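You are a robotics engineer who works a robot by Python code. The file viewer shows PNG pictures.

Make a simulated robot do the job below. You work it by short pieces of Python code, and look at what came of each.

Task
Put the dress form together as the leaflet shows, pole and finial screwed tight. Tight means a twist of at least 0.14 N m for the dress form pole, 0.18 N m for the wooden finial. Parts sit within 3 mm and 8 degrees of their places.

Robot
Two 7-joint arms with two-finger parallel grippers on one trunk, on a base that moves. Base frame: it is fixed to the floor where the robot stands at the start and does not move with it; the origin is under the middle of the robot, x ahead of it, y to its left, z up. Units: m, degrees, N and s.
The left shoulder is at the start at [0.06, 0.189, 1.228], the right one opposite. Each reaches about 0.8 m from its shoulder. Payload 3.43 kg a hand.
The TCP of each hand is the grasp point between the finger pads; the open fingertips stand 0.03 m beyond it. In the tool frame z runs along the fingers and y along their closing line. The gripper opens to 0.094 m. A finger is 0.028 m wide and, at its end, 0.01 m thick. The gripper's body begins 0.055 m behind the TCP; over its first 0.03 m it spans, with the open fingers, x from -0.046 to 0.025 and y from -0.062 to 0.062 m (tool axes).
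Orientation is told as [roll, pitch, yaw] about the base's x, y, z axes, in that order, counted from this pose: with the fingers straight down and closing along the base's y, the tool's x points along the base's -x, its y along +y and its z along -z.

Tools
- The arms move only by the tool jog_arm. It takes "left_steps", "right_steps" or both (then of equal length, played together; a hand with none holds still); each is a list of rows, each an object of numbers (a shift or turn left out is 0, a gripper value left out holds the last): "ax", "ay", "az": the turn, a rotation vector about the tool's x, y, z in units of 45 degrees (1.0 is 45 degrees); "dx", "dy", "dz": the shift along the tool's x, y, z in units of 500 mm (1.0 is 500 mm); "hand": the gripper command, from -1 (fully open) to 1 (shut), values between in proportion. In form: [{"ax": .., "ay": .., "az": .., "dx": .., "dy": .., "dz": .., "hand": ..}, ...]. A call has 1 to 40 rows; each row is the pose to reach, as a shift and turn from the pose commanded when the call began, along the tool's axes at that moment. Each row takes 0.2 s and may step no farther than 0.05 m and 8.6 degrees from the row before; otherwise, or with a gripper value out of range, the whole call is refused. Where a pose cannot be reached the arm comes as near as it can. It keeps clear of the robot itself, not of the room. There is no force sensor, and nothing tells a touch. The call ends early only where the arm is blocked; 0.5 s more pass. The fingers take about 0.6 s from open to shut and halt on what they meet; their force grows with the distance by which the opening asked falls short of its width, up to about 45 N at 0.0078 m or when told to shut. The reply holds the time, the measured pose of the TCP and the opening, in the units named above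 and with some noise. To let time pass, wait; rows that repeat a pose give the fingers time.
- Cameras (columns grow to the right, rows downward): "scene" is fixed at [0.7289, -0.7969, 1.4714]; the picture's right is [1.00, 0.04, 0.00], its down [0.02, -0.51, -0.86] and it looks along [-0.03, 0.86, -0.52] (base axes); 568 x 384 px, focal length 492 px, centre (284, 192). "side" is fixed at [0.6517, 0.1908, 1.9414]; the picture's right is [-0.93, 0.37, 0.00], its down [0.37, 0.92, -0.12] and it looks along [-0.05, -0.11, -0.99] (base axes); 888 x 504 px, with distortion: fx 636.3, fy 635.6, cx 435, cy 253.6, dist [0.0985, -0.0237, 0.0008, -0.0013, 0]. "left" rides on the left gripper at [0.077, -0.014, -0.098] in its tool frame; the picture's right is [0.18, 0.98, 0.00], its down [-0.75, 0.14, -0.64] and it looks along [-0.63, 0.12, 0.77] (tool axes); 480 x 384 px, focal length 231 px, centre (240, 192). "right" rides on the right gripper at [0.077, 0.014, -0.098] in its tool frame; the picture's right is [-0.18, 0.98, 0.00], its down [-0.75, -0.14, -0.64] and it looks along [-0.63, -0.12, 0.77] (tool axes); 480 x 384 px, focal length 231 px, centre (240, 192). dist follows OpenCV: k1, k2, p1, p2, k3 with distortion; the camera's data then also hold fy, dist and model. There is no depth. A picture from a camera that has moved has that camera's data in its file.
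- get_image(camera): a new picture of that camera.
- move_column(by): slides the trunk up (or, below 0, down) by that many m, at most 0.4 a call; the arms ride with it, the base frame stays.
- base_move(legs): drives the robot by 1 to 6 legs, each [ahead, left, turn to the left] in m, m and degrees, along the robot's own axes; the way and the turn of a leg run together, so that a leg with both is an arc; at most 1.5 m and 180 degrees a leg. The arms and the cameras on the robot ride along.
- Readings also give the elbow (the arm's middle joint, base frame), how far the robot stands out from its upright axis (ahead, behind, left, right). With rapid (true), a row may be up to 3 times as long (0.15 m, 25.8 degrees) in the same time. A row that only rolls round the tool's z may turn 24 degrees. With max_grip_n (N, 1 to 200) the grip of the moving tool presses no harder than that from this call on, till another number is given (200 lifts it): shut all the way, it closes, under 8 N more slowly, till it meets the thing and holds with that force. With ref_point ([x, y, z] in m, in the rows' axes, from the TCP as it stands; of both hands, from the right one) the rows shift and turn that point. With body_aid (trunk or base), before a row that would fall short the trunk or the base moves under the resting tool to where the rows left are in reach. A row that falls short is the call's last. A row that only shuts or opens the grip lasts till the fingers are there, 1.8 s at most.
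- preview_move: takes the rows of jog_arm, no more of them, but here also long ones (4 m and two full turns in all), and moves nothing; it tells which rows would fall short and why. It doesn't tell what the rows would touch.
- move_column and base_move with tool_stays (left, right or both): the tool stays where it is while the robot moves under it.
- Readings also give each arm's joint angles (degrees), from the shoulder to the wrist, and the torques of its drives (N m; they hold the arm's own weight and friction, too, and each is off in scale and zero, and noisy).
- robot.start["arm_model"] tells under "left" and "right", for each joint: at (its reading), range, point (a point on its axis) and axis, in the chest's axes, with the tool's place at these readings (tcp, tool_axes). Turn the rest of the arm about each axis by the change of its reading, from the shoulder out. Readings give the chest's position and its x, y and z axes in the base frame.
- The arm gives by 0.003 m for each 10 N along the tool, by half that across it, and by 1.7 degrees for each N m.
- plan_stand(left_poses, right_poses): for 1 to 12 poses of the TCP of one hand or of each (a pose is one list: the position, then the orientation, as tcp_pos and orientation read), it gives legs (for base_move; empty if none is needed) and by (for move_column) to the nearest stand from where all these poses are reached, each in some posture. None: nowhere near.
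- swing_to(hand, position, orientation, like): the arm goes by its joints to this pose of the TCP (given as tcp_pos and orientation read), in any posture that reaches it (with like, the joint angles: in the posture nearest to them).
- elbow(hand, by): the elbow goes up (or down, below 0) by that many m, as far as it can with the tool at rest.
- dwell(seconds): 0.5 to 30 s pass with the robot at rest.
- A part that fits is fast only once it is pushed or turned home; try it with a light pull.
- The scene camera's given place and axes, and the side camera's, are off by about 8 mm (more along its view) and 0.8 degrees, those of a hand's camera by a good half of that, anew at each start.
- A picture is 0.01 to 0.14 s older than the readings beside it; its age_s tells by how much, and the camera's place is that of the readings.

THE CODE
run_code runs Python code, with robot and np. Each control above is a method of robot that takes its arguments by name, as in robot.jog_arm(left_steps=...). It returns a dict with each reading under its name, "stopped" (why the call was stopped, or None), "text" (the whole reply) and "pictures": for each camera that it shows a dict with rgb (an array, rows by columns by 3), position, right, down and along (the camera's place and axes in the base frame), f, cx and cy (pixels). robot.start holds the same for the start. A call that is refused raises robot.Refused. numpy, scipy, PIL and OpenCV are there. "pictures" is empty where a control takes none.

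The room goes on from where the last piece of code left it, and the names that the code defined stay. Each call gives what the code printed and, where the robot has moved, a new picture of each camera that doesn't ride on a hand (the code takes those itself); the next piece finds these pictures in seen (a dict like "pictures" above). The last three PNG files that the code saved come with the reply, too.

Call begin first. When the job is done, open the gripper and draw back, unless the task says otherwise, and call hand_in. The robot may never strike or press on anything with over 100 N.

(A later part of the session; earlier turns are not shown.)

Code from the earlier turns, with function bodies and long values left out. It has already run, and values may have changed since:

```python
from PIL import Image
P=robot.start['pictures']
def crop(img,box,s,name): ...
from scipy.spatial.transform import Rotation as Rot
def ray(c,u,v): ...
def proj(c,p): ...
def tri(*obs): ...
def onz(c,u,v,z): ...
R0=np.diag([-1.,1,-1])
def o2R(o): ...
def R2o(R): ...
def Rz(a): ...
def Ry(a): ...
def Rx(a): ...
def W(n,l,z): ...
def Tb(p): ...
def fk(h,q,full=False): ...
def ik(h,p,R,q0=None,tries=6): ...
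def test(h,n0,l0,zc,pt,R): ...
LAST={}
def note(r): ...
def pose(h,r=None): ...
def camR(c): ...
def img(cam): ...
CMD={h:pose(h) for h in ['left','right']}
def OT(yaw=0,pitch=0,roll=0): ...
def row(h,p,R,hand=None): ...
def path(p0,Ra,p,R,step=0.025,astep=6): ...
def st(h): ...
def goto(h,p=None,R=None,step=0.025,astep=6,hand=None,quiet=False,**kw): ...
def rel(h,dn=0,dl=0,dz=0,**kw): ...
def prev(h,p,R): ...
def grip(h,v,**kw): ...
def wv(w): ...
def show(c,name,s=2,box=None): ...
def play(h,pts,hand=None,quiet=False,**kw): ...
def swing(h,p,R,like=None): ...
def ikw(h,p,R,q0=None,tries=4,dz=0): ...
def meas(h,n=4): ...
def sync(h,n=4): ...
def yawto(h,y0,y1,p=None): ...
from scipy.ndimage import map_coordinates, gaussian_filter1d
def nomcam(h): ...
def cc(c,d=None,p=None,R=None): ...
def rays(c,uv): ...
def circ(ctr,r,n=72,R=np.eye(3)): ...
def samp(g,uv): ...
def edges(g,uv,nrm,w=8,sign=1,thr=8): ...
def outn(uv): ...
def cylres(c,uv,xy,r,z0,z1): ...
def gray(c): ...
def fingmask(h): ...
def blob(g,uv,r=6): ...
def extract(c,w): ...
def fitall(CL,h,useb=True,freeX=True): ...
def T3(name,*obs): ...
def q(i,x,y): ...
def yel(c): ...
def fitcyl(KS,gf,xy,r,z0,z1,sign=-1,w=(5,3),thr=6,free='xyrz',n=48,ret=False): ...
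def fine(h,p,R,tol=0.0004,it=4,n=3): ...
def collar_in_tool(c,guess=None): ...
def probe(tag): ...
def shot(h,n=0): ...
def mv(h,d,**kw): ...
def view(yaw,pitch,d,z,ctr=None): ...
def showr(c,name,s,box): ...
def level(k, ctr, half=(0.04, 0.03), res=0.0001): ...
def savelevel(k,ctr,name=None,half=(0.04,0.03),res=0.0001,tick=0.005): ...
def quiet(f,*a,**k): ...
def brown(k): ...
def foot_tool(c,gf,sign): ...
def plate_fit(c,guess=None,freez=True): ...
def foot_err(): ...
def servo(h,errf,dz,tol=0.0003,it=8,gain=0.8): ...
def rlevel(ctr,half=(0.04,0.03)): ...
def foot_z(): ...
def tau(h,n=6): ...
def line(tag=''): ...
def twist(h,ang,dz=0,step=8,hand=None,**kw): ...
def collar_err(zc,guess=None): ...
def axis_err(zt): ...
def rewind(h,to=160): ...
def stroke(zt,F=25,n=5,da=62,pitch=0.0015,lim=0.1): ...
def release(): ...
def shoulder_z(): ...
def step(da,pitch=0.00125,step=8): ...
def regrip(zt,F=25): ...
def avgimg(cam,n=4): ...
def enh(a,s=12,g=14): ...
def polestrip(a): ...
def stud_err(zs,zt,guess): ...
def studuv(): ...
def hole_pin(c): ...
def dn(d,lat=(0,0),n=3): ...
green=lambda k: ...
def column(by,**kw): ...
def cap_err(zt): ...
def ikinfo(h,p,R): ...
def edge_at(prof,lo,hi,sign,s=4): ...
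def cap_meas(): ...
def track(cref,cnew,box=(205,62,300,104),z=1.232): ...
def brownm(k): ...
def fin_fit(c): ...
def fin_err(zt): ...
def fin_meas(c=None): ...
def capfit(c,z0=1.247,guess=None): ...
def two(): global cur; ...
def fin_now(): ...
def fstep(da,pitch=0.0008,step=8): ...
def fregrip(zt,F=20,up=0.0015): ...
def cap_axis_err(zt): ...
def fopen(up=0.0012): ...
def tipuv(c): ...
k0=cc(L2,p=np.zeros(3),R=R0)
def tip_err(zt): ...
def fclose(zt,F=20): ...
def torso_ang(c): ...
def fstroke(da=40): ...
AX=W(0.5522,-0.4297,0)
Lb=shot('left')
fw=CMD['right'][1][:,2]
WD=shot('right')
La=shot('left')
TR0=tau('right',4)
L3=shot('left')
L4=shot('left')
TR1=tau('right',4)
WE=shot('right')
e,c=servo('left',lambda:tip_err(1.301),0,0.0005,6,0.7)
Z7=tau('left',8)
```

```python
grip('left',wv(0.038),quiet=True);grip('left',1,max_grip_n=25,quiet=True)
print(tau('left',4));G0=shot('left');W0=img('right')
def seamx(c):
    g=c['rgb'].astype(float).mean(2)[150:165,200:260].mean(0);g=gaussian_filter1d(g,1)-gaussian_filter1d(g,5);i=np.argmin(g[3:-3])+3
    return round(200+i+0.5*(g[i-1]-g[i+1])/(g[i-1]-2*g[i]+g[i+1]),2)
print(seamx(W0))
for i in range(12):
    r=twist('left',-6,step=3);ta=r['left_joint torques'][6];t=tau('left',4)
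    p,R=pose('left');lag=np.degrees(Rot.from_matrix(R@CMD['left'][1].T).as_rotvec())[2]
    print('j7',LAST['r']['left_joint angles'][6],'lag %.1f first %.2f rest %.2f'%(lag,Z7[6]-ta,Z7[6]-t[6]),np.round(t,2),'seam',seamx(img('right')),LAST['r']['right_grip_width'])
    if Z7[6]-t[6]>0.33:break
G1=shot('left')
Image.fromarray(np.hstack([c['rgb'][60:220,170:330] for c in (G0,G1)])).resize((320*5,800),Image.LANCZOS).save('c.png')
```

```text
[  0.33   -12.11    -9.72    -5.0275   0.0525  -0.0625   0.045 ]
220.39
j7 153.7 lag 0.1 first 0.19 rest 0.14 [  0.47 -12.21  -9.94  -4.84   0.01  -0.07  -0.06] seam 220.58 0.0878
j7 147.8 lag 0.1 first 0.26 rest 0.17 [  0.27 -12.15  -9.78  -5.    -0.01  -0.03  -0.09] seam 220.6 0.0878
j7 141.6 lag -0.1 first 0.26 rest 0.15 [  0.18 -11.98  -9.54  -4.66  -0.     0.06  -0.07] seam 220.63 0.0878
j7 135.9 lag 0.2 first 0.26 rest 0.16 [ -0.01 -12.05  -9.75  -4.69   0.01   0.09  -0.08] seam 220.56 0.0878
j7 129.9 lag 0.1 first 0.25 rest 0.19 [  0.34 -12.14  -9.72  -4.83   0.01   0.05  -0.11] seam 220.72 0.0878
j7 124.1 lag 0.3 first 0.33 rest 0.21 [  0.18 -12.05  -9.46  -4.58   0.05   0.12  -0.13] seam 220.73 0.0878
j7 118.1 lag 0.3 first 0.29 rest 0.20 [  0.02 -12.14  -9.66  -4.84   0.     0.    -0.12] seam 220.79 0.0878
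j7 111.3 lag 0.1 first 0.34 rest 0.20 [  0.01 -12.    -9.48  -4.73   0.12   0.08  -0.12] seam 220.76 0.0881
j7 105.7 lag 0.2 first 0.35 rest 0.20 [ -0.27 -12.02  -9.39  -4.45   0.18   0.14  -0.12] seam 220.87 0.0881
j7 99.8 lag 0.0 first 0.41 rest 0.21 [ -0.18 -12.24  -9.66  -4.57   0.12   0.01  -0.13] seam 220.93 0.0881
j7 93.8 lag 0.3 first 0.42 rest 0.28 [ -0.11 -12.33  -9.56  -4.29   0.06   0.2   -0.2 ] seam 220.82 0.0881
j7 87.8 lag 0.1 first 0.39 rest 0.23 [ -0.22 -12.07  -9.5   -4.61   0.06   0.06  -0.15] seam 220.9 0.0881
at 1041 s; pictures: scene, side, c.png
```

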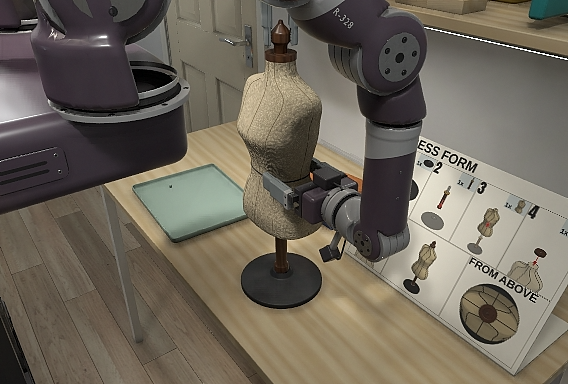

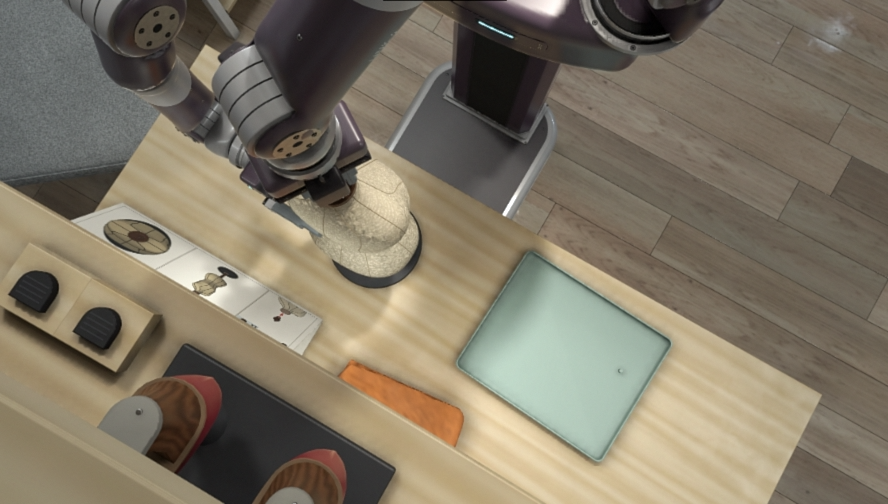

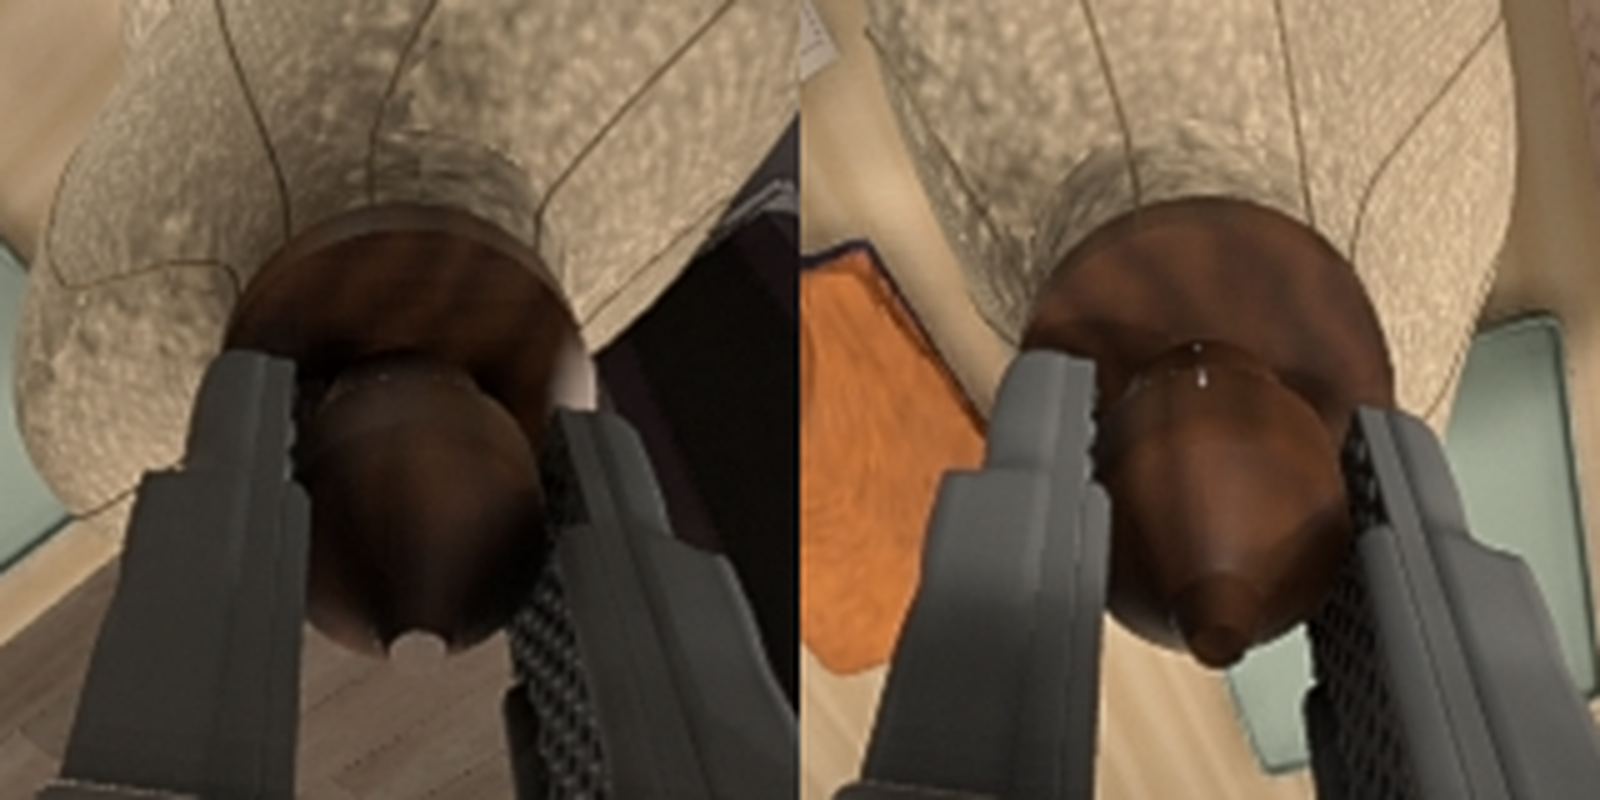

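```python
H0=avgimg('left',3)
r=twist('left',-12,step=4);print(Z7[6]-r['left_joint torques'][6],Z7[6]-tau('left',3)[6],seamx(img('right')))
H1=avgimg('left',3)
Image.fromarray(np.clip(np.hstack([a[100:205,210:295] for a in (H0,H1)])*2.2,0,255).astype(np.uint8)).resize((170*10,1050),Image.BICUBIC).save('c.png')
```

```text
0.43124999999999997 0.3179166666666667 220.89
at 1046 s; pictures: scene, side, c.png
```

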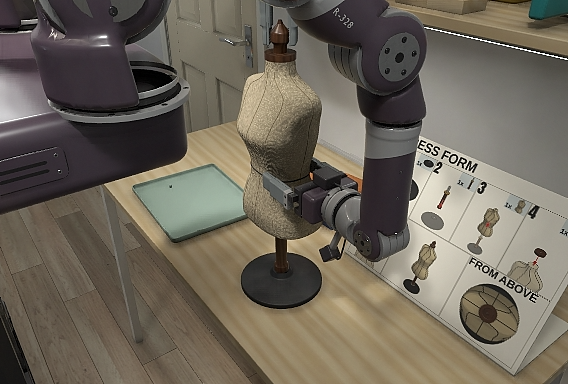

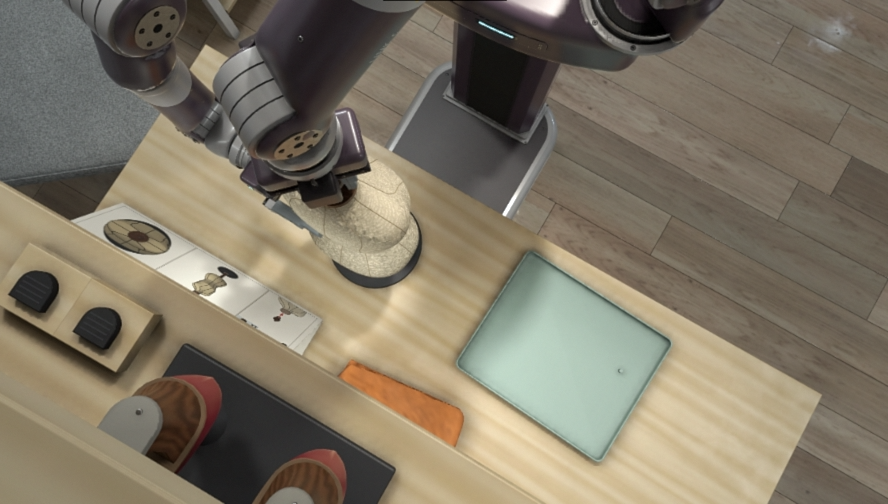

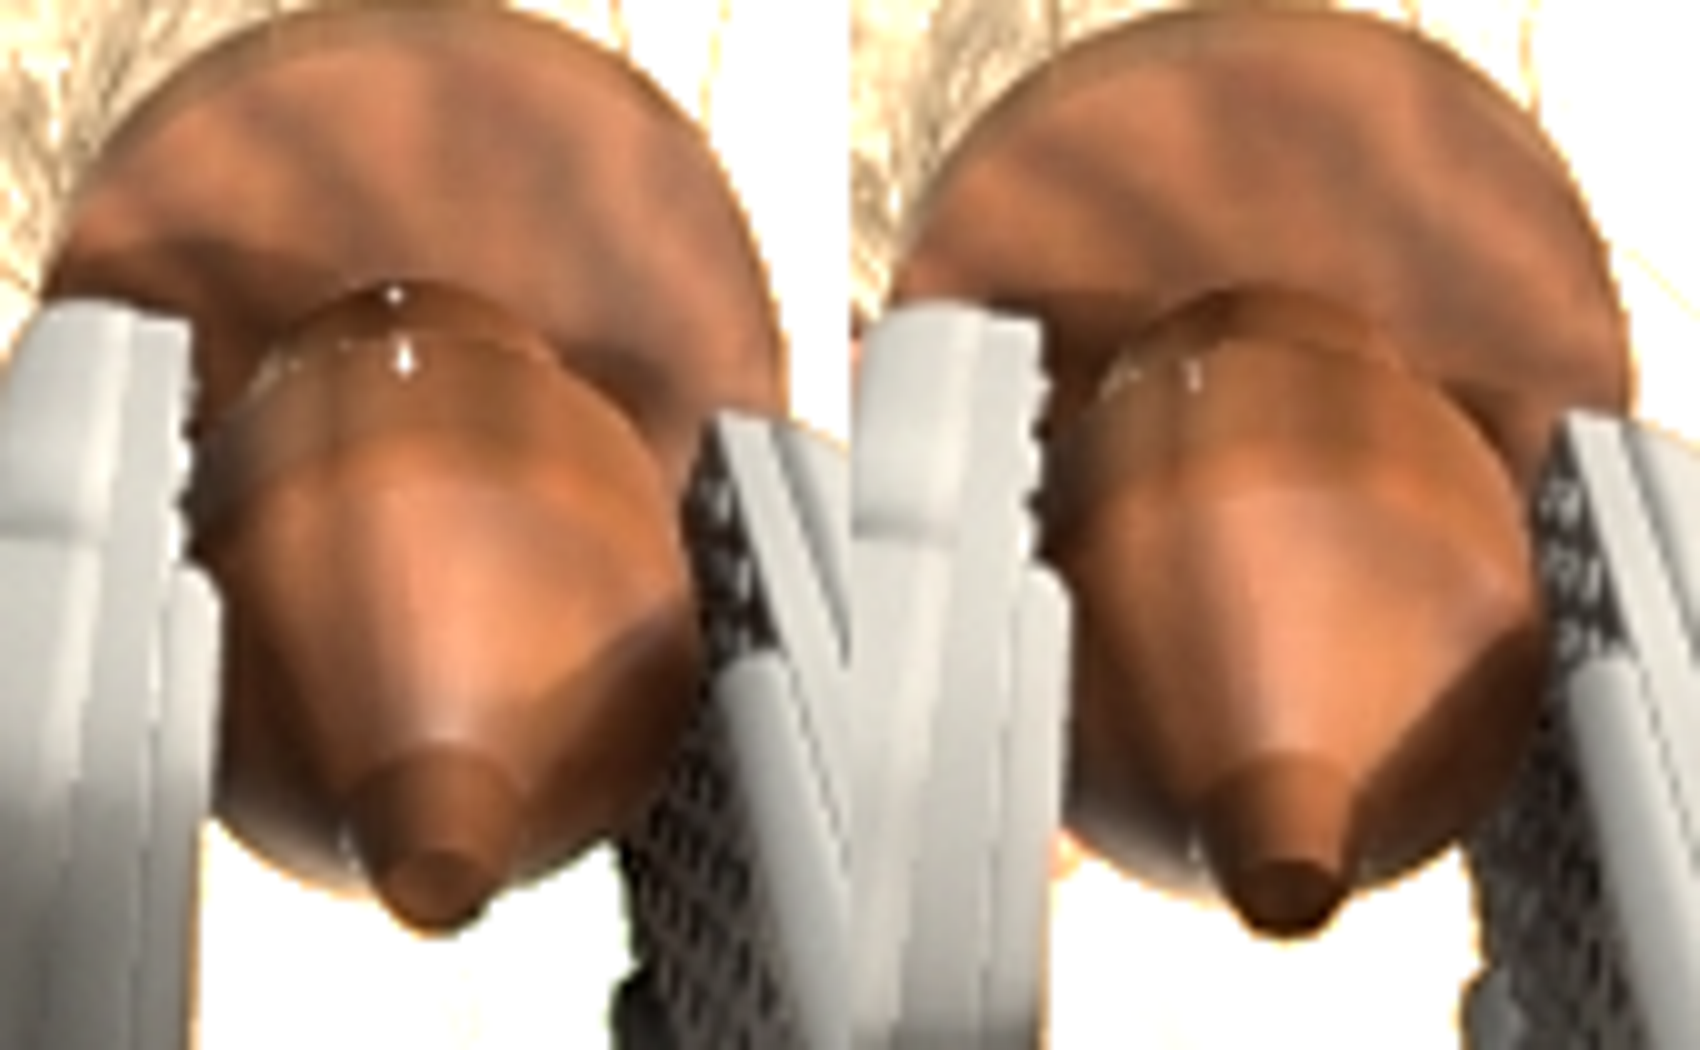

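```python
grip('left',wv(0.06),max_grip_n=200,quiet=True);grip('left',-1,quiet=True)
goto('left',CMD['left'][0]+[0,0,0.05],step=0.01)
grip('right',-1,max_grip_n=200);robot.dwell(seconds=1)
goto('right',CMD['right'][0]-0.085*fw,step=0.008)
sync('right',1)
goto('right',*view(88,80,0.135,0.985,AX),quiet=True);E1=shot('right')
im1,_=savelevel(cc(E1),AX+[0,0,0.945],None,half=(0.08,0.025),res=0.00012)
goto('right',*view(88,65,0.16,0.96,AX),quiet=True);E2=shot('right')
im2,_=savelevel(cc(E2),AX+[0,0,0.82],None,half=(0.08,0.03),res=0.00012)
Image.fromarray(np.vstack([im1,im2])).save('a.png')
```

```text
left t 1049.1 T [ 0.5536 -0.4291  1.3506] err mm [-0.8  0.7  1. ] rot [-0.1  0.1 -0.1] w 0.0938 q [-30.0, 8.7, 22.3, 95.6, -0.1, 53.2, 75.6] tau [1.32, -11.53, -9.56, -4.7, 0.04, -0.15, 0.02]
right t 1049.7 T [ 0.5481 -0.4871  1.0523] err mm [-1.7 -1.5 -0.7] rot [-0.1 -0.4 -0.4] w 0.0942 q [12.9, 85.1, 32.6, 61.8, -100.5, -90.0, 0.0] tau [0.12, -12.81, -5.38, -0.5, 0.02, -1.2, 0.03]
right t 1053.5 T [ 0.5478 -0.5723  1.0525] err mm [ 1.  -1.7 -0.5] rot [-0.1 -0.3 -0.4] w 0.0942 q [26.9, 87.6, 28.9, 57.7, -114.4, -92.3, 5.0] tau [-0.48, -13.41, -5.6, -0.63, 0.18, -1.22, -0.03]
at 1057 s; pictures: scene, side, a.png
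```

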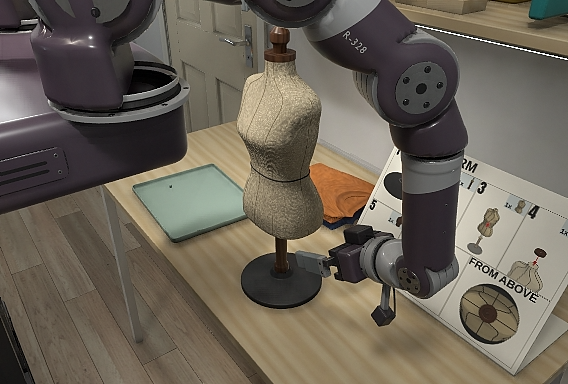

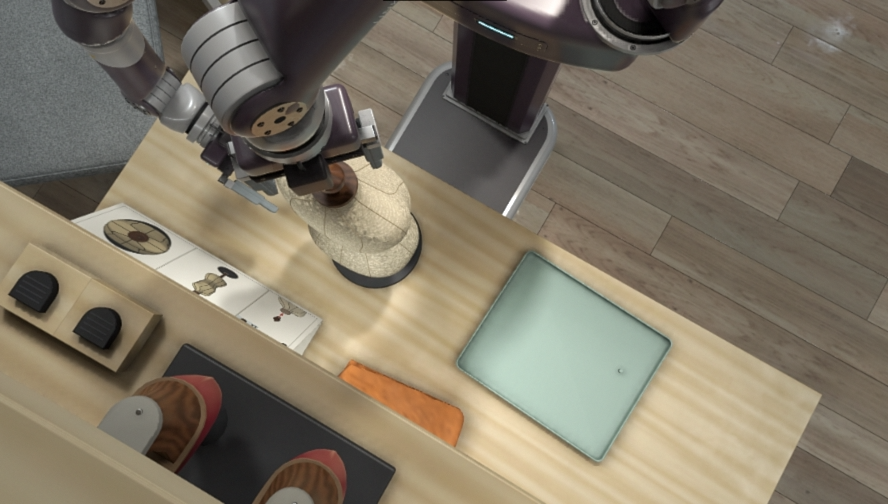

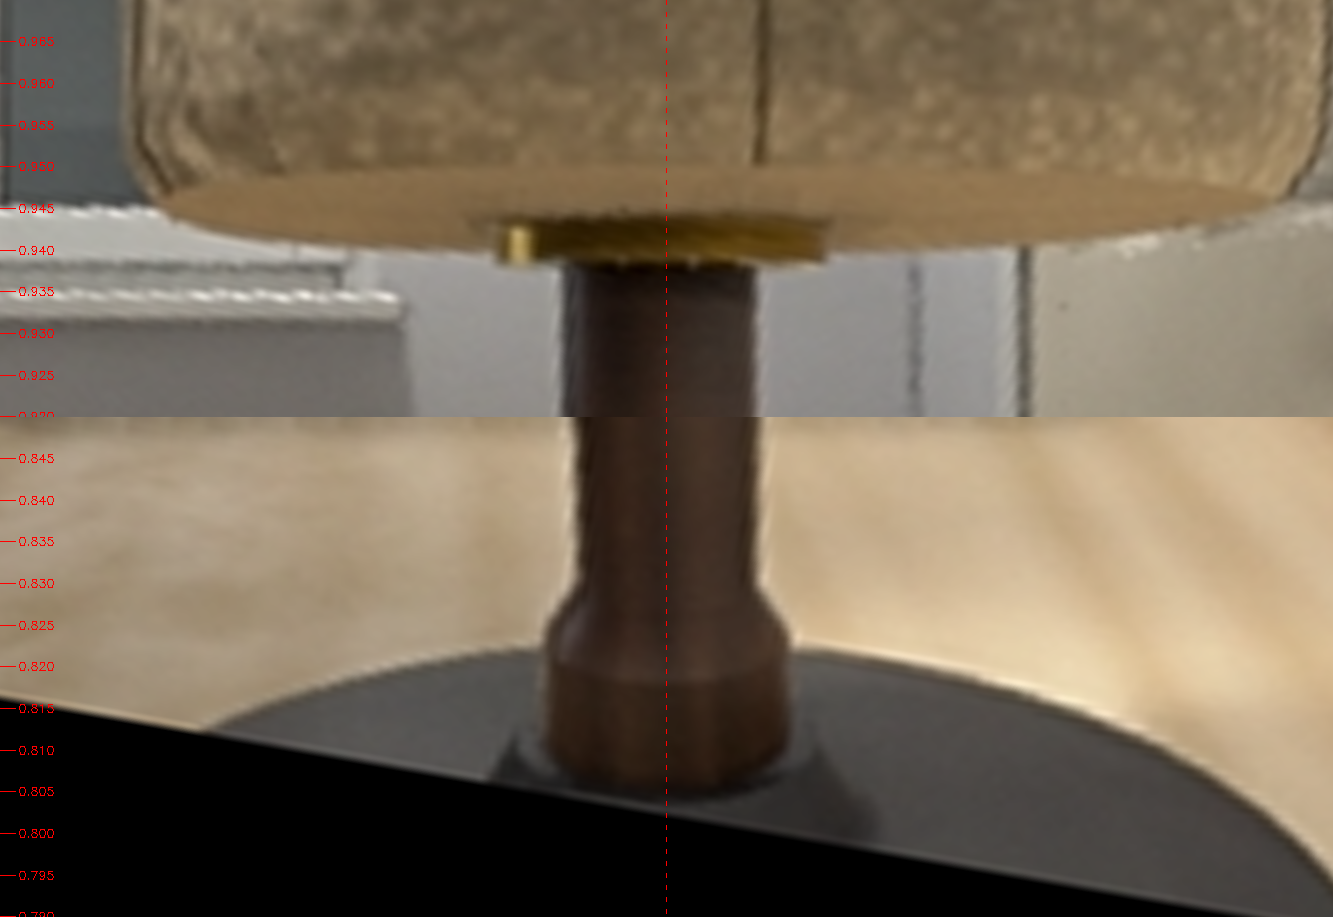

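```python
sync('left',1)
goto('left',W(0.53,-0.22,1.35),OT(0))
goto('left',W(0.50,-0.12,1.27),OT(0))
goto('right',*view(88,80,0.19,1.12,AX),quiet=True)
goto('right',*view(88,72,0.19,1.295,AX),quiet=True)
goto('right',*view(92,68,0.12,1.295,AX),quiet=True);E3=shot('right')
savelevel(cc(E3),AX+[0,0,1.272],'a.png',half=(0.045,0.045))
goto('right',*view(85,70,0.21,1.25,AX))
robot.dwell(seconds=3)
s1=img('scene')['rgb'];s2=img('side')['rgb']
Image.fromarray(np.hstack([P['scene']['rgb'],s1])).resize((1704,576),Image.LANCZOS).save('b.png')
Image.fromarray(np.hstack([P['side']['rgb'],s2])).save('c.png')
```

```text
left t 1060.8 T [ 0.5281 -0.2218  1.3478] err mm [-1.9 -1.8 -2.2] rot [-0.   0.  -0.2] w 0.0938 q [3.9, -4.3, 25.8, 111.5, 0.1, 46.8, -4.2] tau [0.21, -7.85, -8.51, -5.22, -0.07, -0.12, 0.09]
left t 1063.1 T [ 0.4984 -0.1208  1.2689] err mm [-1.6 -0.8 -1.1] rot [ 0.   0.1 -0.1] w 0.0938 q [24.0, 1.7, 33.9, 113.2, 0.0, 31.3, -24.1] tau [0.48, -9.05, -8.65, -4.45, 0.04, -0.14, 0.08]
right t 1070.2 T [ 0.5326 -0.6388  1.2502] err mm [-1.3  0.1  0.2] rot [0.1 0.  0.2] w 0.0942 q [36.4, 35.7, 33.5, 95.9, -125.2, -78.3, 13.0] tau [-0.55, -12.58, -7.36, -1.23, 0.3, -0.99, -0.03]
at 1073 s; pictures: scene, side, a.png, b.png, c.png
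```

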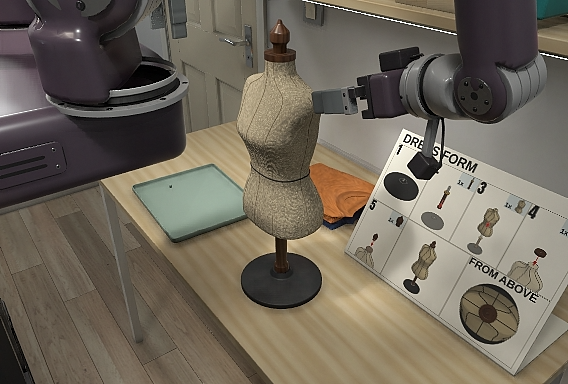

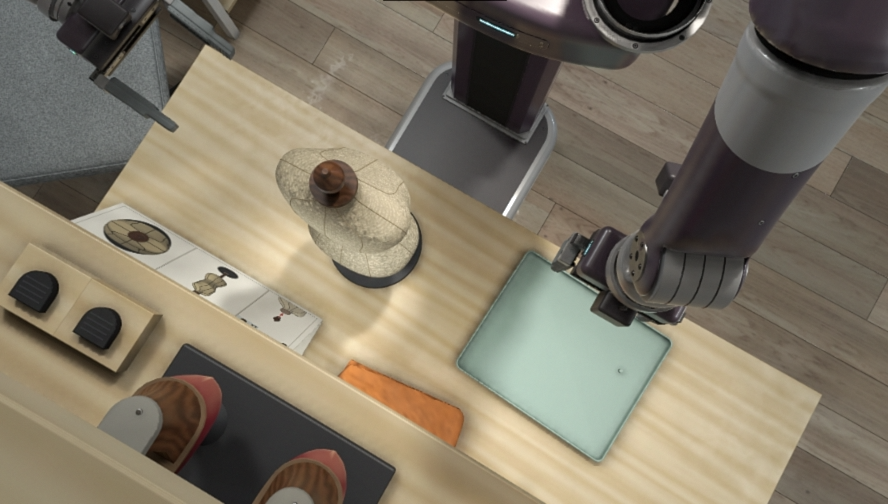

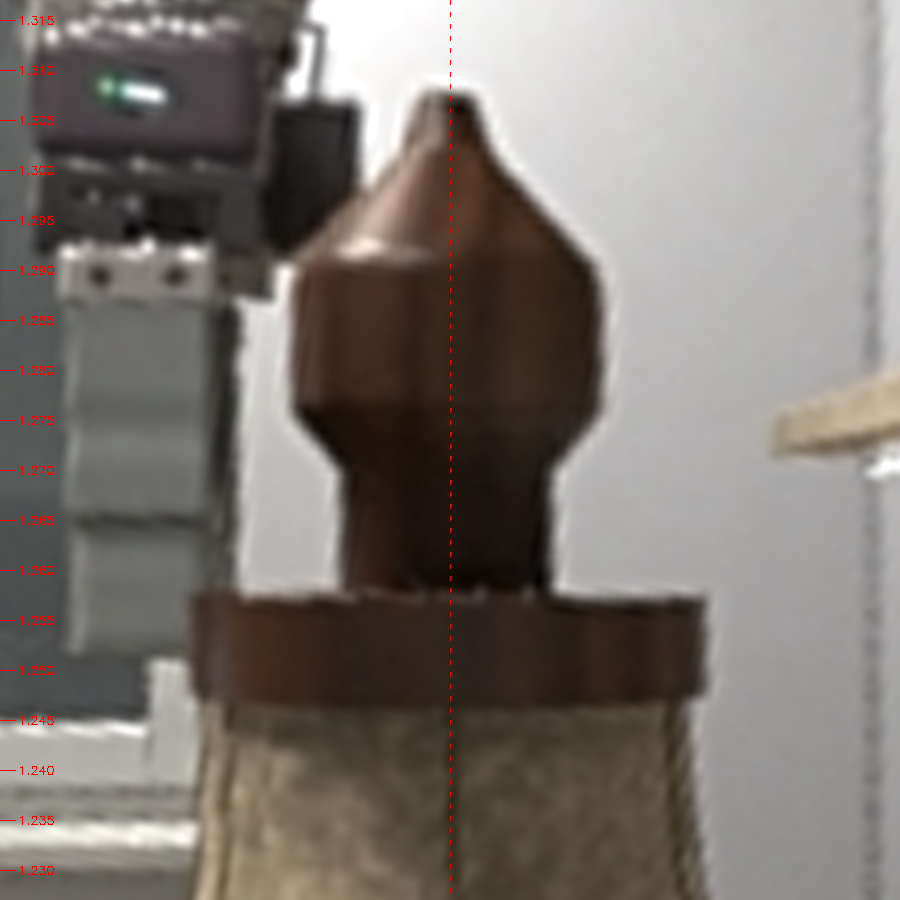

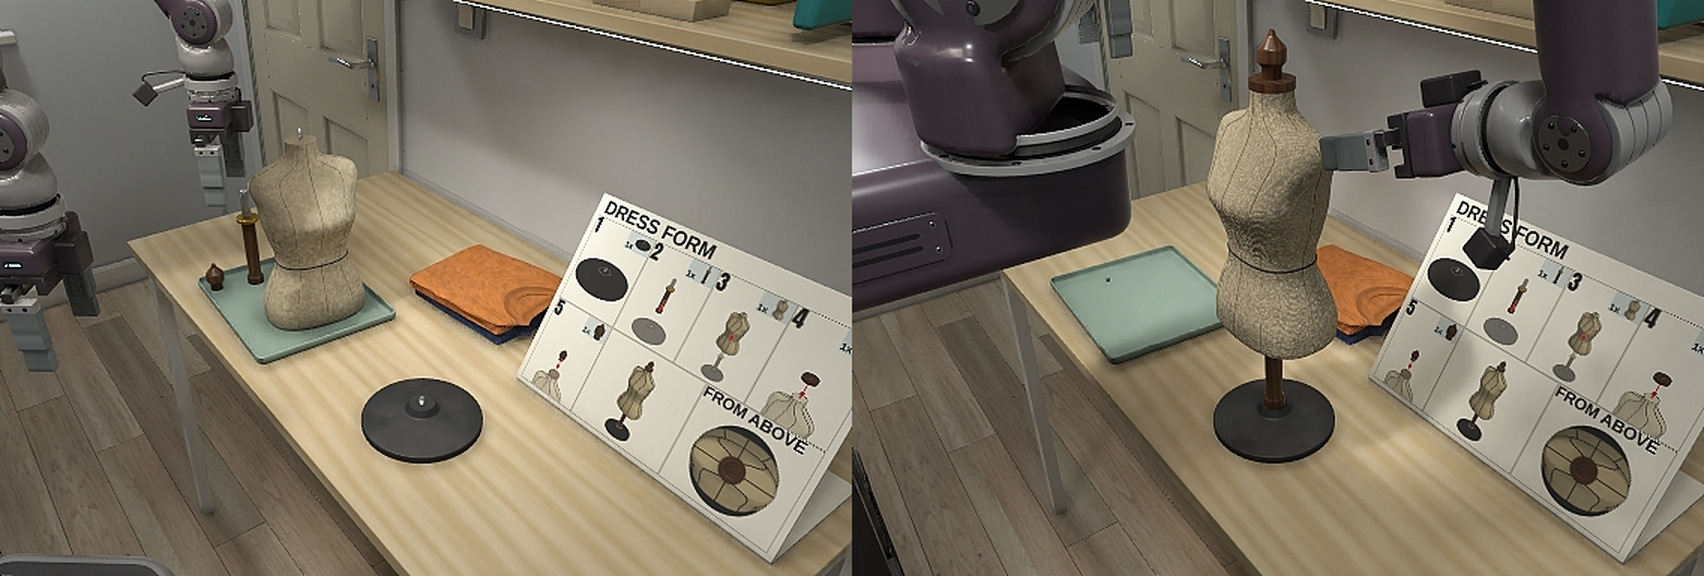

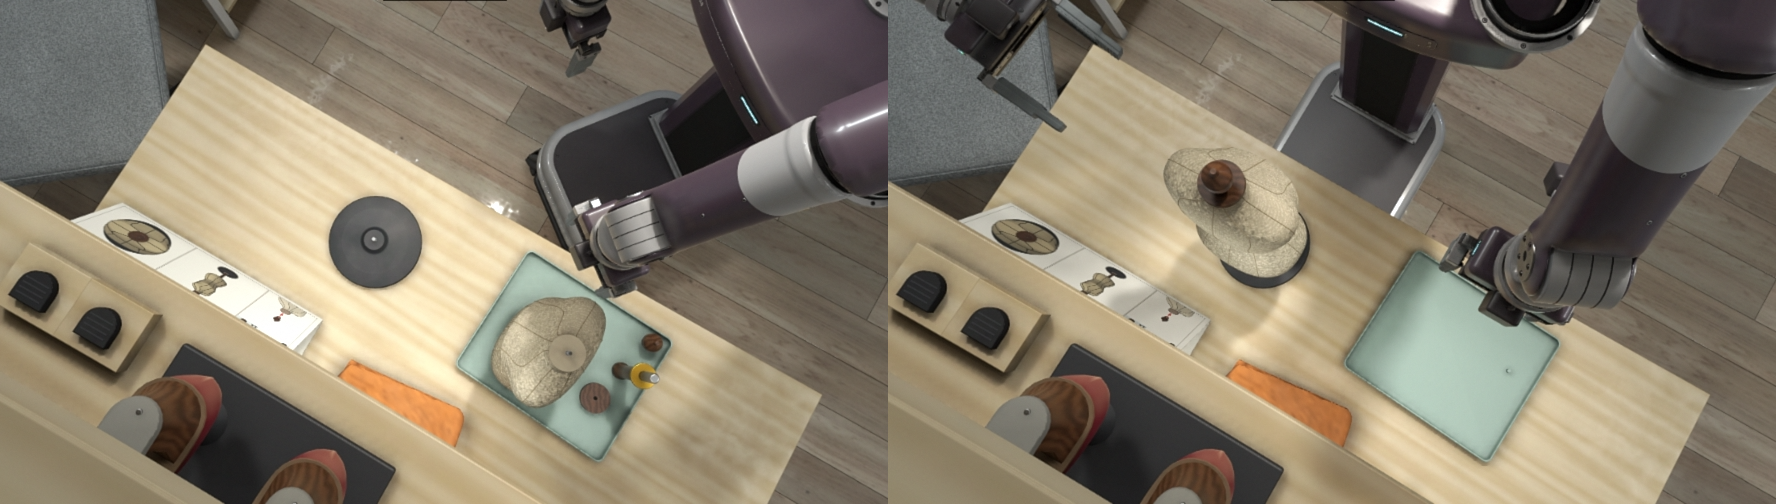

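```python
r=note(robot.base_move(legs=[[-0.2,0,0]]));print(r['stopped'],r['left_grip_width'],r['right_grip_width'],Tb(r['left_tcp_pos']),Tb(r['right_tcp_pos']))
r=robot.dwell(seconds=2)
```

```text
None 0.0938 0.0942 [ 0.2957 -0.1219  1.2697] [ 0.3265 -0.6398  1.2497]
at 1077 s; pictures: scene, side
```

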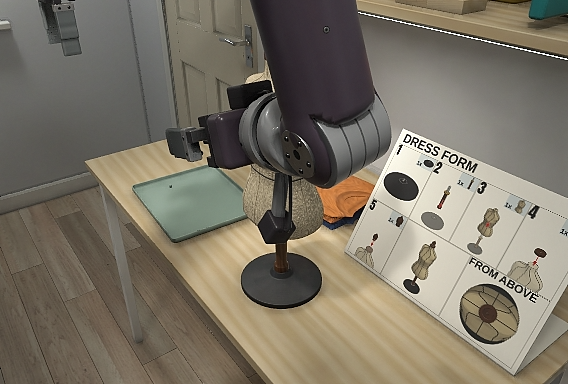

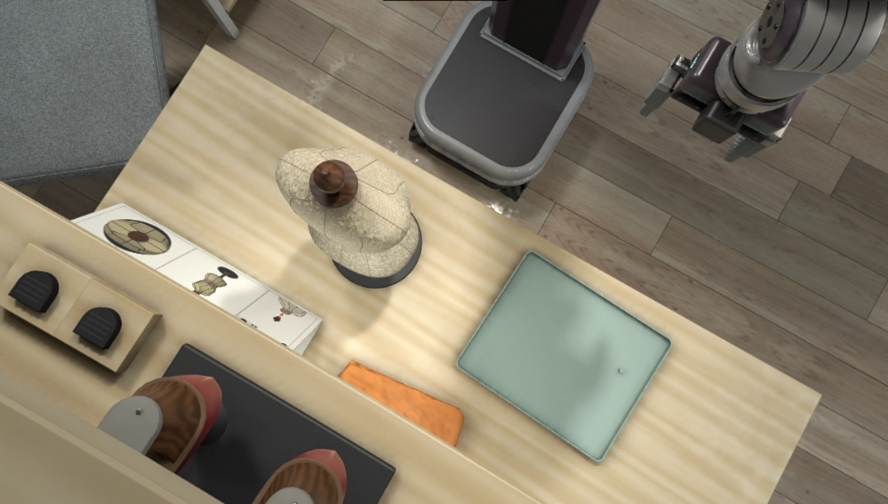

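Request:
hand_in()

```text
Handed in.
```

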